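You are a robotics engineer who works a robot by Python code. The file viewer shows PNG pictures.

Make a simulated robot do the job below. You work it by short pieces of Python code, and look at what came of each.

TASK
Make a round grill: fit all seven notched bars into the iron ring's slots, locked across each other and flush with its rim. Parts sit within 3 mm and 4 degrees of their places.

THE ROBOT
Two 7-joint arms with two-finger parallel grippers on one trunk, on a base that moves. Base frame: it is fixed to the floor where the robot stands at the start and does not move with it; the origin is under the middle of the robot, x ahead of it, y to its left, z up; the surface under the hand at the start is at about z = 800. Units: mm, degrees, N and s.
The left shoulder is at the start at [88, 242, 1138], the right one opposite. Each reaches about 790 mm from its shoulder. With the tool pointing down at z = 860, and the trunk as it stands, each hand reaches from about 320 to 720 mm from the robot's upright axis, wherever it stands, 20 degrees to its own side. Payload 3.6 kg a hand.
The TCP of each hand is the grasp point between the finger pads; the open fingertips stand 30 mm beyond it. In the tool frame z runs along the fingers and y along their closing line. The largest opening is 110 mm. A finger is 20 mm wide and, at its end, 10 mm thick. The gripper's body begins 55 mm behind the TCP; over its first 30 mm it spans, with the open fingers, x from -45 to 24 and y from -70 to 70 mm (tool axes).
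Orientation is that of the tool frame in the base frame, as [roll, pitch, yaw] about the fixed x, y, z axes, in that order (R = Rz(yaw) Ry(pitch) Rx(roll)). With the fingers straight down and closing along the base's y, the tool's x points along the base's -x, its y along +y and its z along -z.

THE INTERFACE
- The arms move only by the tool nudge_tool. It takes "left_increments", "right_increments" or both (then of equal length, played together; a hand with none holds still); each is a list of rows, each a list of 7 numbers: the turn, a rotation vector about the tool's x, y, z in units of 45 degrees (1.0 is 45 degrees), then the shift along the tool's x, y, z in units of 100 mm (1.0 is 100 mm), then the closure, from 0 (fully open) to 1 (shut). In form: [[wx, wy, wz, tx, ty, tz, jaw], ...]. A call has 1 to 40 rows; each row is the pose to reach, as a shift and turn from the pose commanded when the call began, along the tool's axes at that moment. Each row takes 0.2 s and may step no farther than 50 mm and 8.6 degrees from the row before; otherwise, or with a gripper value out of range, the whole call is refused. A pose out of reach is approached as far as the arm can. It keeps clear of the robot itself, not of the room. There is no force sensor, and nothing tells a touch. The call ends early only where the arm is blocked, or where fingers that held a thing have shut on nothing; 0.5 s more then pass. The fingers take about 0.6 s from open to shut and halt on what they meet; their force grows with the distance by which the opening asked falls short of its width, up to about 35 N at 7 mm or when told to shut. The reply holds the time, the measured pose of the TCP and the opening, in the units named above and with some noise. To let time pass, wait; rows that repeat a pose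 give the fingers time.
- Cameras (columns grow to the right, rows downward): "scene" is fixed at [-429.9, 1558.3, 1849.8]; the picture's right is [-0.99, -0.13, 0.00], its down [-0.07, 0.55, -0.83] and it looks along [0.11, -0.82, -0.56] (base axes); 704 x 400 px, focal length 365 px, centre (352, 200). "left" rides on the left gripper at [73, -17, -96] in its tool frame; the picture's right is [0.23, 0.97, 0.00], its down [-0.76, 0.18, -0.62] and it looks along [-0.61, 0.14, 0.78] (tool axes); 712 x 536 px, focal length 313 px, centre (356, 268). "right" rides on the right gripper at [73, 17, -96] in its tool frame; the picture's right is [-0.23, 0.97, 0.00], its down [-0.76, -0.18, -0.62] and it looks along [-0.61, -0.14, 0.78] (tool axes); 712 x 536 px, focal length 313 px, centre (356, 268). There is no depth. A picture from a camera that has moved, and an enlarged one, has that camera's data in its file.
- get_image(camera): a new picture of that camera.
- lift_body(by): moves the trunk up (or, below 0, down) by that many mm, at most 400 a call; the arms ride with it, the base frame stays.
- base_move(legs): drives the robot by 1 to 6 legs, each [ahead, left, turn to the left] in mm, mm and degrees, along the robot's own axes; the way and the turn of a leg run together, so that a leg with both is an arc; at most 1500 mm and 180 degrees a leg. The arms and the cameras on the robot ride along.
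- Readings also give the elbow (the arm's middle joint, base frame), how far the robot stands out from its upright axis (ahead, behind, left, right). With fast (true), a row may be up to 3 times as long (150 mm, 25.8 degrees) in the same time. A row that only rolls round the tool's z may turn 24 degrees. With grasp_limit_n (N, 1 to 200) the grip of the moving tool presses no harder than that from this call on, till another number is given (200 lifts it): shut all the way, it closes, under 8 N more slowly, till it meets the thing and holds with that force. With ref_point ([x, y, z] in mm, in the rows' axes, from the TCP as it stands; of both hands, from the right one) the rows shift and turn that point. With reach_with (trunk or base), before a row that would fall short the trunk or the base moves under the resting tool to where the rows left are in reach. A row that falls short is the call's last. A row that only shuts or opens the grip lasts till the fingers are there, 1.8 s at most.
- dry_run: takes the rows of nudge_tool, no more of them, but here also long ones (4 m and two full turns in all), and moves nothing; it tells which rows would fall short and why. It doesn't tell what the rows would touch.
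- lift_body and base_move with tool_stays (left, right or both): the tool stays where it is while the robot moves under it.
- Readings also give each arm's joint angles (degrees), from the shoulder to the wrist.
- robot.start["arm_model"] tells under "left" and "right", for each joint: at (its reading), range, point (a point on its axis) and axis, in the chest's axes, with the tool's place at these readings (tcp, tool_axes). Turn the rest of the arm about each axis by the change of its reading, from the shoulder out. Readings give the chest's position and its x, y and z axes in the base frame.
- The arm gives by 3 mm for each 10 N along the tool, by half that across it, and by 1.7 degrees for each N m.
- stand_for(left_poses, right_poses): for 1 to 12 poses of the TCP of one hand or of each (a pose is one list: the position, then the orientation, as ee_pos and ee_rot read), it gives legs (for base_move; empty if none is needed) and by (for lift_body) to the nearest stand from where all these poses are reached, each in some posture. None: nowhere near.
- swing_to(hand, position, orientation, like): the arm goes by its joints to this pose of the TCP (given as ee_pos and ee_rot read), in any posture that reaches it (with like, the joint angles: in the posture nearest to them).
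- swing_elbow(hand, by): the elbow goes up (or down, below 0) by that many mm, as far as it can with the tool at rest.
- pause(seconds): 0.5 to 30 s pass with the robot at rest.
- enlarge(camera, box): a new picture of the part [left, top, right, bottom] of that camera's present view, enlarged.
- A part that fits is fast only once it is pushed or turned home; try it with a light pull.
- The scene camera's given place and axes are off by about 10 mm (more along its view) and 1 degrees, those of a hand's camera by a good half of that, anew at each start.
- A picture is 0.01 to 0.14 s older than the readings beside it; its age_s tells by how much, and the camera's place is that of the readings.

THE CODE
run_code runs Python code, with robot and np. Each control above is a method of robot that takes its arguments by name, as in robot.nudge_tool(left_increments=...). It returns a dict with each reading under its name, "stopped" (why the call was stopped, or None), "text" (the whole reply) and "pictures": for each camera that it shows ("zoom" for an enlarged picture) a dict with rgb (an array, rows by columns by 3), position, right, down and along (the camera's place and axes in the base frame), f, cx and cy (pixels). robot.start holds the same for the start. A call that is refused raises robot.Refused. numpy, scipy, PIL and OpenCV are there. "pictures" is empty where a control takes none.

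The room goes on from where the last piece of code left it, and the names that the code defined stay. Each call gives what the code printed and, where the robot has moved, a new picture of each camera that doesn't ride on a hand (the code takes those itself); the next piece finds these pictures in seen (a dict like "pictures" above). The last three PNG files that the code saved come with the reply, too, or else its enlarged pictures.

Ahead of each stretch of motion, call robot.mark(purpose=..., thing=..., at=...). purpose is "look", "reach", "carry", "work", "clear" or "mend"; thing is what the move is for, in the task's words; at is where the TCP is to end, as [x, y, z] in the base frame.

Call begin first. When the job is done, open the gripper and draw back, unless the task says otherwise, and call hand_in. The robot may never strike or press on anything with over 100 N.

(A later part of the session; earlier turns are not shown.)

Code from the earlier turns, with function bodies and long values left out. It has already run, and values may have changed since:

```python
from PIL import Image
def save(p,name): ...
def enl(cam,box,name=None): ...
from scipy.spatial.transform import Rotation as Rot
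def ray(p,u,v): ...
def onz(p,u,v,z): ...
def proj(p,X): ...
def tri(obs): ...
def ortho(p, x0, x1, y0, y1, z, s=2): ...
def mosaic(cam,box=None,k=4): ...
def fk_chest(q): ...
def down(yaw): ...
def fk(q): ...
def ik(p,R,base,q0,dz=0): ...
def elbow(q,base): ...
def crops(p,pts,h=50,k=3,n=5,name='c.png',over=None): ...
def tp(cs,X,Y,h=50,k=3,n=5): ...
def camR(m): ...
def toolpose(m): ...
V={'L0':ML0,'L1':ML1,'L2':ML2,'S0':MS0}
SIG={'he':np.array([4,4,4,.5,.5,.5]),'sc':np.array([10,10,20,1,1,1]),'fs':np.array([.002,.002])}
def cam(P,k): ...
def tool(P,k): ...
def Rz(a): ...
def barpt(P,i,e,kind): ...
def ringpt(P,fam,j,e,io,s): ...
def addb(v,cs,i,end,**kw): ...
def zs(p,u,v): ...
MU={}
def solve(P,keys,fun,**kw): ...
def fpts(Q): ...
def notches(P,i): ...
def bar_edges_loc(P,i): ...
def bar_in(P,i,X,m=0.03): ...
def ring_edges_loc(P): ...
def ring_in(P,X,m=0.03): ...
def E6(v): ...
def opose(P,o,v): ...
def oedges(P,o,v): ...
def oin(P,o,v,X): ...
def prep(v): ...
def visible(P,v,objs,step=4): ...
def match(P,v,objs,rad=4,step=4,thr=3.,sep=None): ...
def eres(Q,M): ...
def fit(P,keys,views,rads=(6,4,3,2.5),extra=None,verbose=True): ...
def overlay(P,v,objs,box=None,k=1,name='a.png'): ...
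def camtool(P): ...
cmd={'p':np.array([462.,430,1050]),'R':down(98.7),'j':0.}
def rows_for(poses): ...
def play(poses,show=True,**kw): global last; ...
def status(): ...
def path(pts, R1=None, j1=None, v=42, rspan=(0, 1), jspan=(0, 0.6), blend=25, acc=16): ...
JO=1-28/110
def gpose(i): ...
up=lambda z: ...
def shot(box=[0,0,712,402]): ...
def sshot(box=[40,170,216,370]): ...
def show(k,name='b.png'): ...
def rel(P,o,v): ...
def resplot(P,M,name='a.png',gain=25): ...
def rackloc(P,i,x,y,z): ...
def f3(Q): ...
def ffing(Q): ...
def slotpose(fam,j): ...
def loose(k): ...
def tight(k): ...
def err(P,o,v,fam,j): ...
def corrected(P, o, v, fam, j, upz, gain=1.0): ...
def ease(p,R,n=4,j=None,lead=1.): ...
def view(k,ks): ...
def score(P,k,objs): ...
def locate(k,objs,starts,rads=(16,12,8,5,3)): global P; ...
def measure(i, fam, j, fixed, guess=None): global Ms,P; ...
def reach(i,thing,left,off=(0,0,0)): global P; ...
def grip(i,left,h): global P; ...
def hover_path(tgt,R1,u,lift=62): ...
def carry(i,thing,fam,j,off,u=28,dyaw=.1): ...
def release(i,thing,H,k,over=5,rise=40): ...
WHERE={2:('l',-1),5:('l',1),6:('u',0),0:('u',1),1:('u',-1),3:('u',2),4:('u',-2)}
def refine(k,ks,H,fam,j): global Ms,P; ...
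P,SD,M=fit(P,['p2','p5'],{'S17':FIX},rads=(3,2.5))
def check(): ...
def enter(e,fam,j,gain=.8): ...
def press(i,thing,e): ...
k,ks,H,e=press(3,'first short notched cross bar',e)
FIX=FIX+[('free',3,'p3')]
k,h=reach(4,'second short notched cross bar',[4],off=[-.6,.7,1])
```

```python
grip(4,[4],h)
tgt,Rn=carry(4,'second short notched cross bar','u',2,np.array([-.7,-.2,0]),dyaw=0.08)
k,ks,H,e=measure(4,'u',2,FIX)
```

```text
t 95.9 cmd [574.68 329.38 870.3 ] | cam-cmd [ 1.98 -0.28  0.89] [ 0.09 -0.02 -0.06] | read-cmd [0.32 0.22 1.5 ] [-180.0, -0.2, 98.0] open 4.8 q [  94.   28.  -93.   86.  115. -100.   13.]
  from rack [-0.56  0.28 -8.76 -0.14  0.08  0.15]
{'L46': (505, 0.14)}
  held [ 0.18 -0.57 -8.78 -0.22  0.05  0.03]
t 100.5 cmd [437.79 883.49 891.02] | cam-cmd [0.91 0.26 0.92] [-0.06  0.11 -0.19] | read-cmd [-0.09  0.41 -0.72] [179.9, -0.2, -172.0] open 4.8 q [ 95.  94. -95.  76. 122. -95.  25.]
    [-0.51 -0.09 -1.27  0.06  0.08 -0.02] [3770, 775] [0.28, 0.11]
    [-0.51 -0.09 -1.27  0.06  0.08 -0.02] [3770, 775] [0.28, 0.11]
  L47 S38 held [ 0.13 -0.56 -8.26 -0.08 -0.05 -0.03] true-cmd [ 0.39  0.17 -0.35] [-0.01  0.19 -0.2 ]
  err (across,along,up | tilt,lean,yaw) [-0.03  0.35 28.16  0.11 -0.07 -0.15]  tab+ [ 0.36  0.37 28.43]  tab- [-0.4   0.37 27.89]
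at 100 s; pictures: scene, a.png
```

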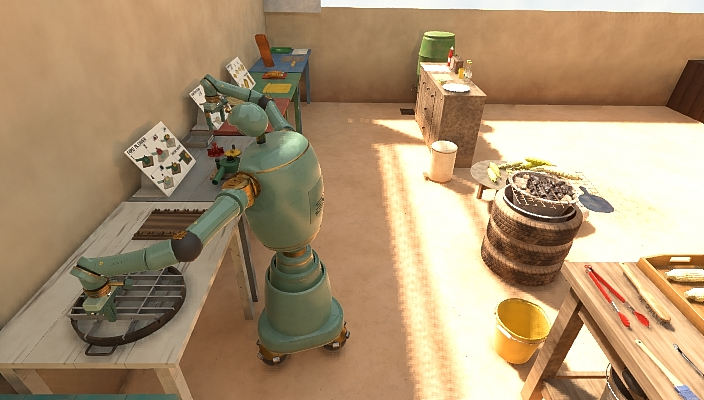

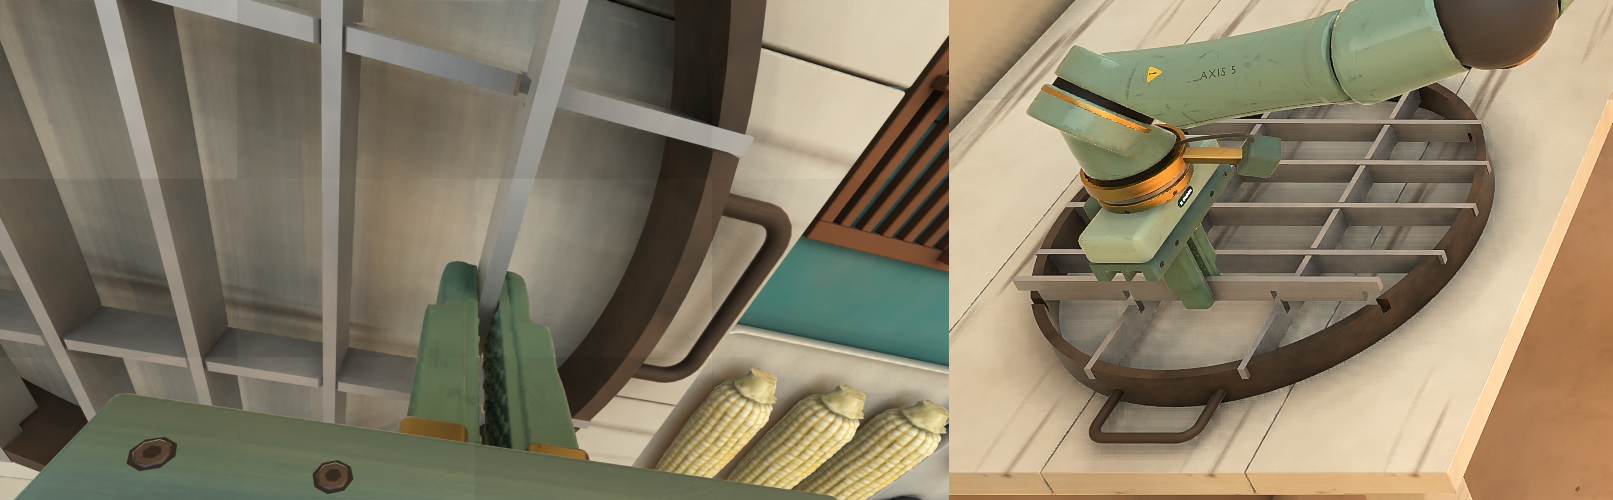

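```python
p0=enter(e,'u',2)
k,ks,H,e=measure(4,'u',2,FIX)
```

```text
t 102.2 cmd [437.83 883.48 871.66] | cam-cmd [ 0.54  0.29 -0.04] [ 0.   -0.26 -0.18] | read-cmd [-0.83  0.52 -0.16] [-180.0, 0.0, -171.9] open 4.8 q [ 92.  93. -96.  76. 121. -90.  22.]
    [-0.51  0.38 -1.32 -0.01  0.13 -0.01] [3409, 827] [0.39, 0.12]
    [-0.51  0.38 -1.32 -0.01  0.13 -0.01] [3408, 827] [0.39, 0.12]
  L48 S39 held [ 0.12 -0.6  -8.23 -0.09 -0.08  0.01] true-cmd [ 0.03  0.68 -1.36] [-0.   -0.13 -0.19]
  err (across,along,up | tilt,lean,yaw) [ 0.5   0.52  7.83 -0.22 -0.06 -0.  ]  tab+ [0.52 0.47 7.28]  tab- [0.5  0.47 8.37]
at 102 s; pictures: scene, a.png
```

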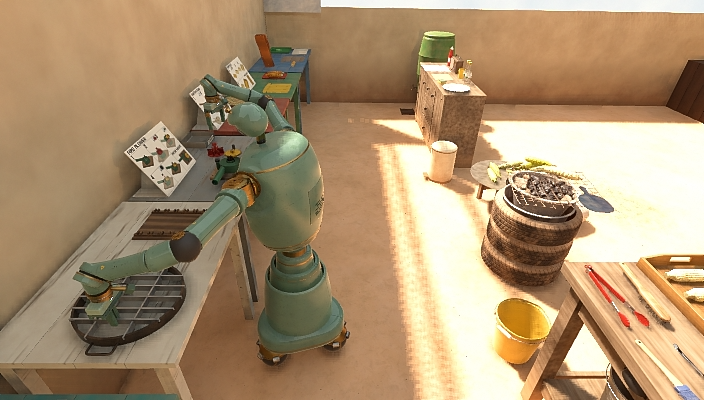

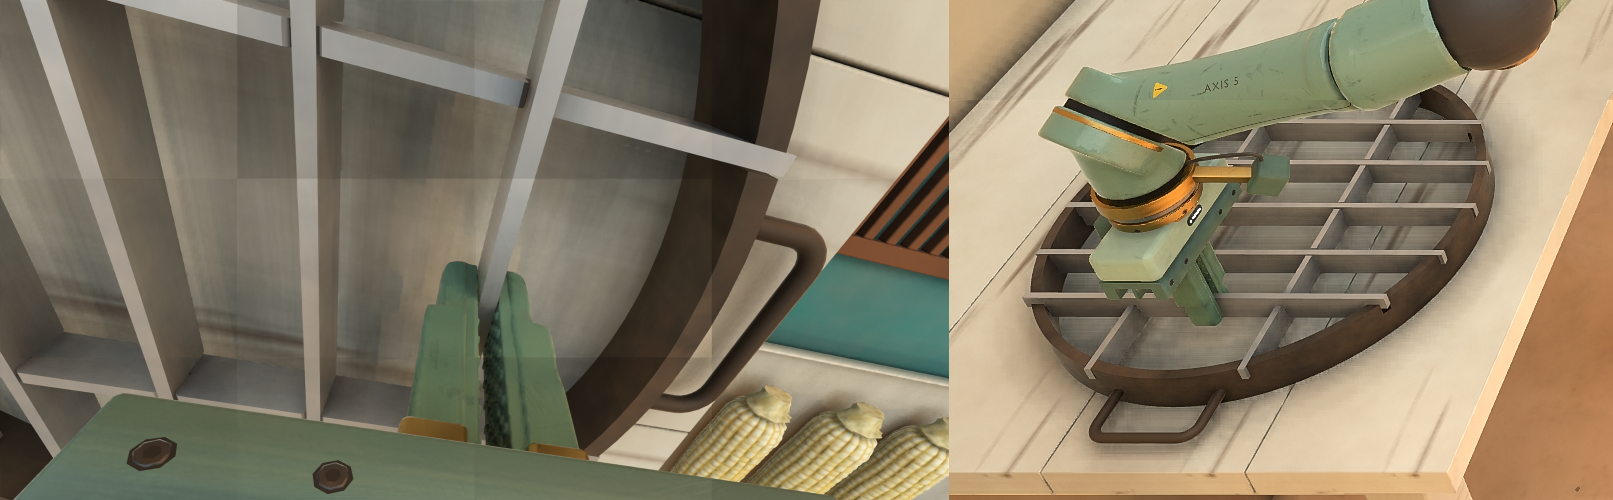

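```python
k,ks,H,e=press(4,'second short notched cross bar',e)
assert abs(e[2])<.8 and abs(e[3])<.25
R_,t_=opose(P,H,k);P['p4']=np.r_[t_,Rot.from_matrix(R_).as_euler('xyz',degrees=True)];MU['p4']=P['p4'].copy()
FIX=FIX+[('free',4,'p4')]
c0=dict(cmd);p=cmd['p']+up(7);end=np.array([365,770,1060.])
cmd.update(p=p,j=JO);ps=path([p+up(75),end],None,0.,jspan=(.25,.8));cmd.update(c0)
ps=[(p+up(-3.5),cmd['R'],JO),(p,cmd['R'],JO)]+ps
t=robot.dry_run(left_increments=rows_for(ps))['text'];print(t);assert t.startswith('every row')
robot.mark(purpose='clear',thing='finished round grill',at=end.tolist())
r=play(ps)
k=shot();ks=sshot();show(k)
for o in FIX[1:]: SIG[o[2]]=np.array([2,2,2,.5,1,.5])
locate(k,FIX,[[0,0,0,0,0,0]],rads=(10,8,6,4,3))
Q,SD,M=fit(P,['d'+k]+[o[2] for o in FIX[1:]],{k:FIX,ks:FIX},rads=(4,3,2.5))
for o in FIX[1:]: print(o[1],WHERE[o[1]],end='');err(Q,o,ks,*WHERE[o[1]])
Q,SD,M=fit(P,['ring'],{ks:FIX},rads=(3,2.5));print('ring moved',Q['ring']-P['ring'])
Image.fromarray(V[ks]['rgb'][980:1480,200:864]).resize((1328,1000),Image.BICUBIC).save('c.png')
```

```text
t 103.3 cmd [437.96 883.5  856.83] | cam-cmd [1.46 1.74 4.89] [ 0.21  0.07 -0.16] | read-cmd [1.74 0.7  5.37] [179.8, 0.0, -171.8] open 4.8 q [ 91.  92. -97.  74. 121. -88.  21.]
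    [ 0.25 -0.13  0.41 -0.35  0.24 -0.02] [1254, 794] [0.35, 0.17]
    [-1.02 -1.01  1.09 -0.13 -0.14  0.05] [3165, 791] [0.49, 0.14]
  L49 S40 held [ 0.14 -0.58 -8.34 -0.01 -0.11 -0.  ] true-cmd [0.44 0.73 5.98] [ 0.08 -0.08 -0.12]
  err (across,along,up | tilt,lean,yaw) [ 0.53 -0.01  0.23 -0.1  -0.17  0.05]  tab+ [ 0.43 -0.03 -0.03]  tab- [ 0.69 -0.03  0.48]
every row is in reach
t 105.8 cmd [ 365.  770. 1060.] | cam-cmd [3.31 1.37 0.63] [ 0.03 -0.1   0.02] | read-cmd [ 2.1  1.3 -0.2] [180.0, 0.0, -171.8] open 109.8 q [  93.  108.  -62.  110.  151. -137.   71.]
   start [0 0 0 0 0 0] -> [-1.07  0.35 -0.9  -0.04 -0.14 -0.09] 5712
{'L50': (5909, 0.1), 'S41': (1141, 0.08)}
2 ('l', -1)  err (across,along,up | tilt,lean,yaw) [-0.17 -0.11 -0.    0.09 -0.08  0.04]  tab+ [-0.25 -0.1   0.25]  tab- [-0.05 -0.1  -0.26]
5 ('l', 1)  err (across,along,up | tilt,lean,yaw) [-0.24  0.01  0.15  0.06 -0.11  0.05]  tab+ [-0.36  0.03  0.32]  tab- [-0.09  0.03 -0.01]
6 ('u', 0)  err (across,along,up | tilt,lean,yaw) [-0.4   0.68  0.14 -0.04 -0.13  0.02]  tab+ [-0.44  0.68  0.03]  tab- [-0.32  0.68  0.25]
0 ('u', -1)  err (across,along,up | tilt,lean,yaw) [ 0.18 -0.36  0.2  -0.05  0.04 -0.03]  tab+ [ 0.25 -0.37  0.05]  tab- [ 0.09 -0.37  0.34]
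1 ('u', 1)  err (across,along,up | tilt,lean,yaw) [ 0.33  0.51  0.13 -0.04 -0.08  0.02]  tab+ [0.28 0.5  0.  ]  tab- [0.41 0.5  0.26]
3 ('u', -2)  err (across,along,up | tilt,lean,yaw) [-0.06  0.1   0.07 -0.08  0.09 -0.07]  tab+ [ 0.09  0.09 -0.12]  tab- [-0.26  0.09  0.26]
4 ('u', 2)  err (across,along,up | tilt,lean,yaw) [ 0.33 -0.17  0.1  -0.02 -0.15  0.01]  tab+ [ 0.34 -0.17  0.05]  tab- [ 0.39 -0.17  0.15]
{'S41': (1138, 0.13)}
ring moved [ 0.12 -0.07 -0.15 -0.04]
at 106 s; pictures: scene, a.png, b.png, c.png
```

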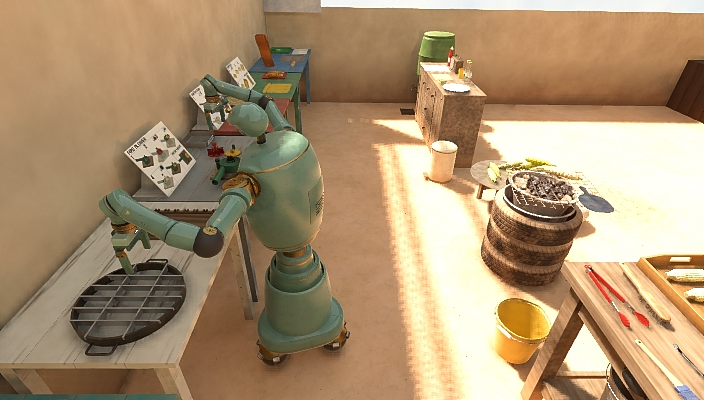

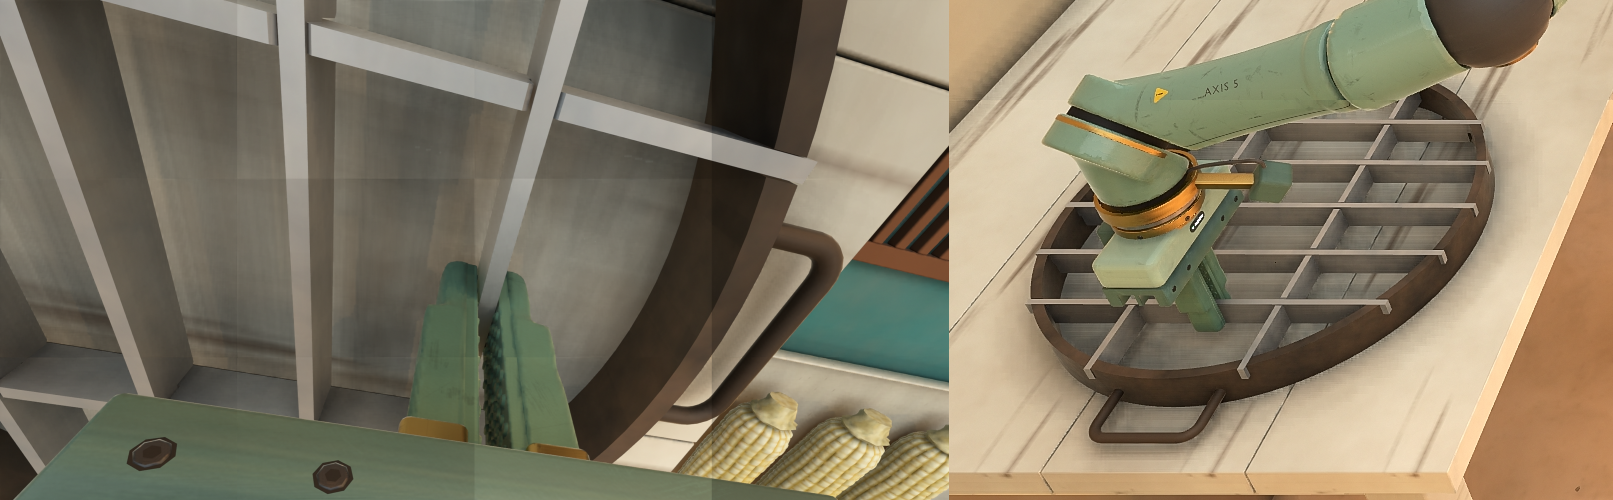

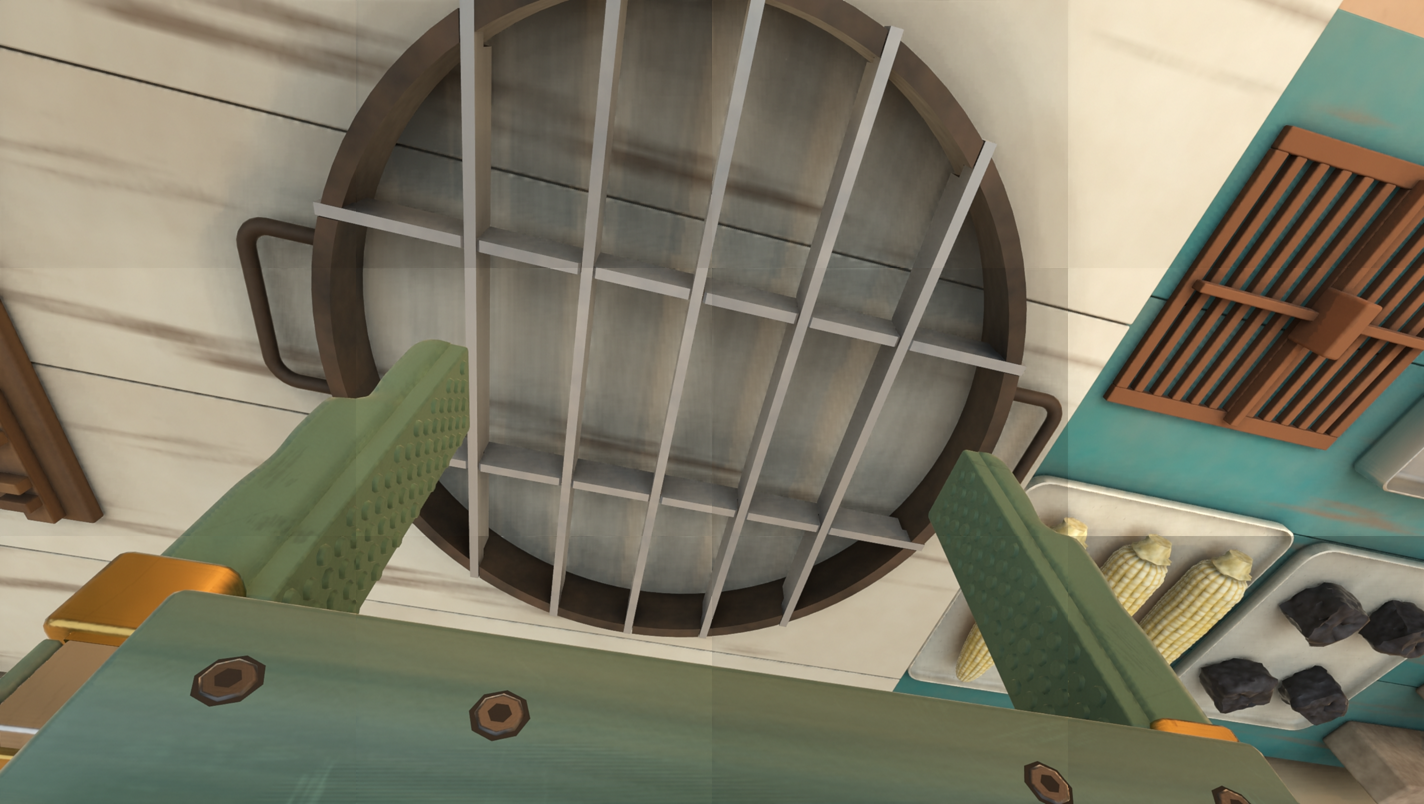

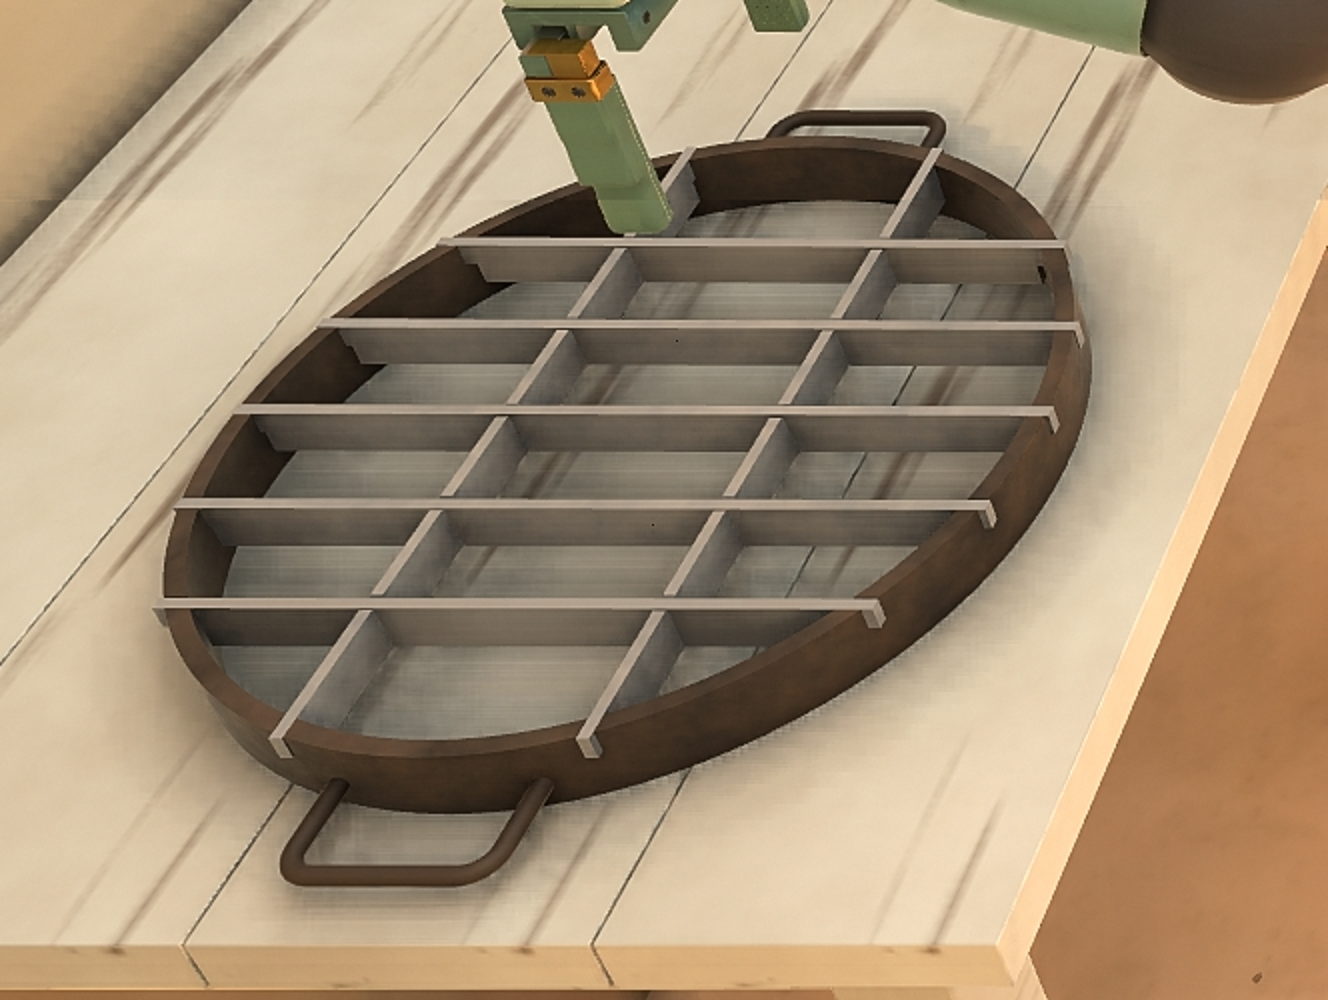

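Request:
hand_in()

```text
Handed in.
```

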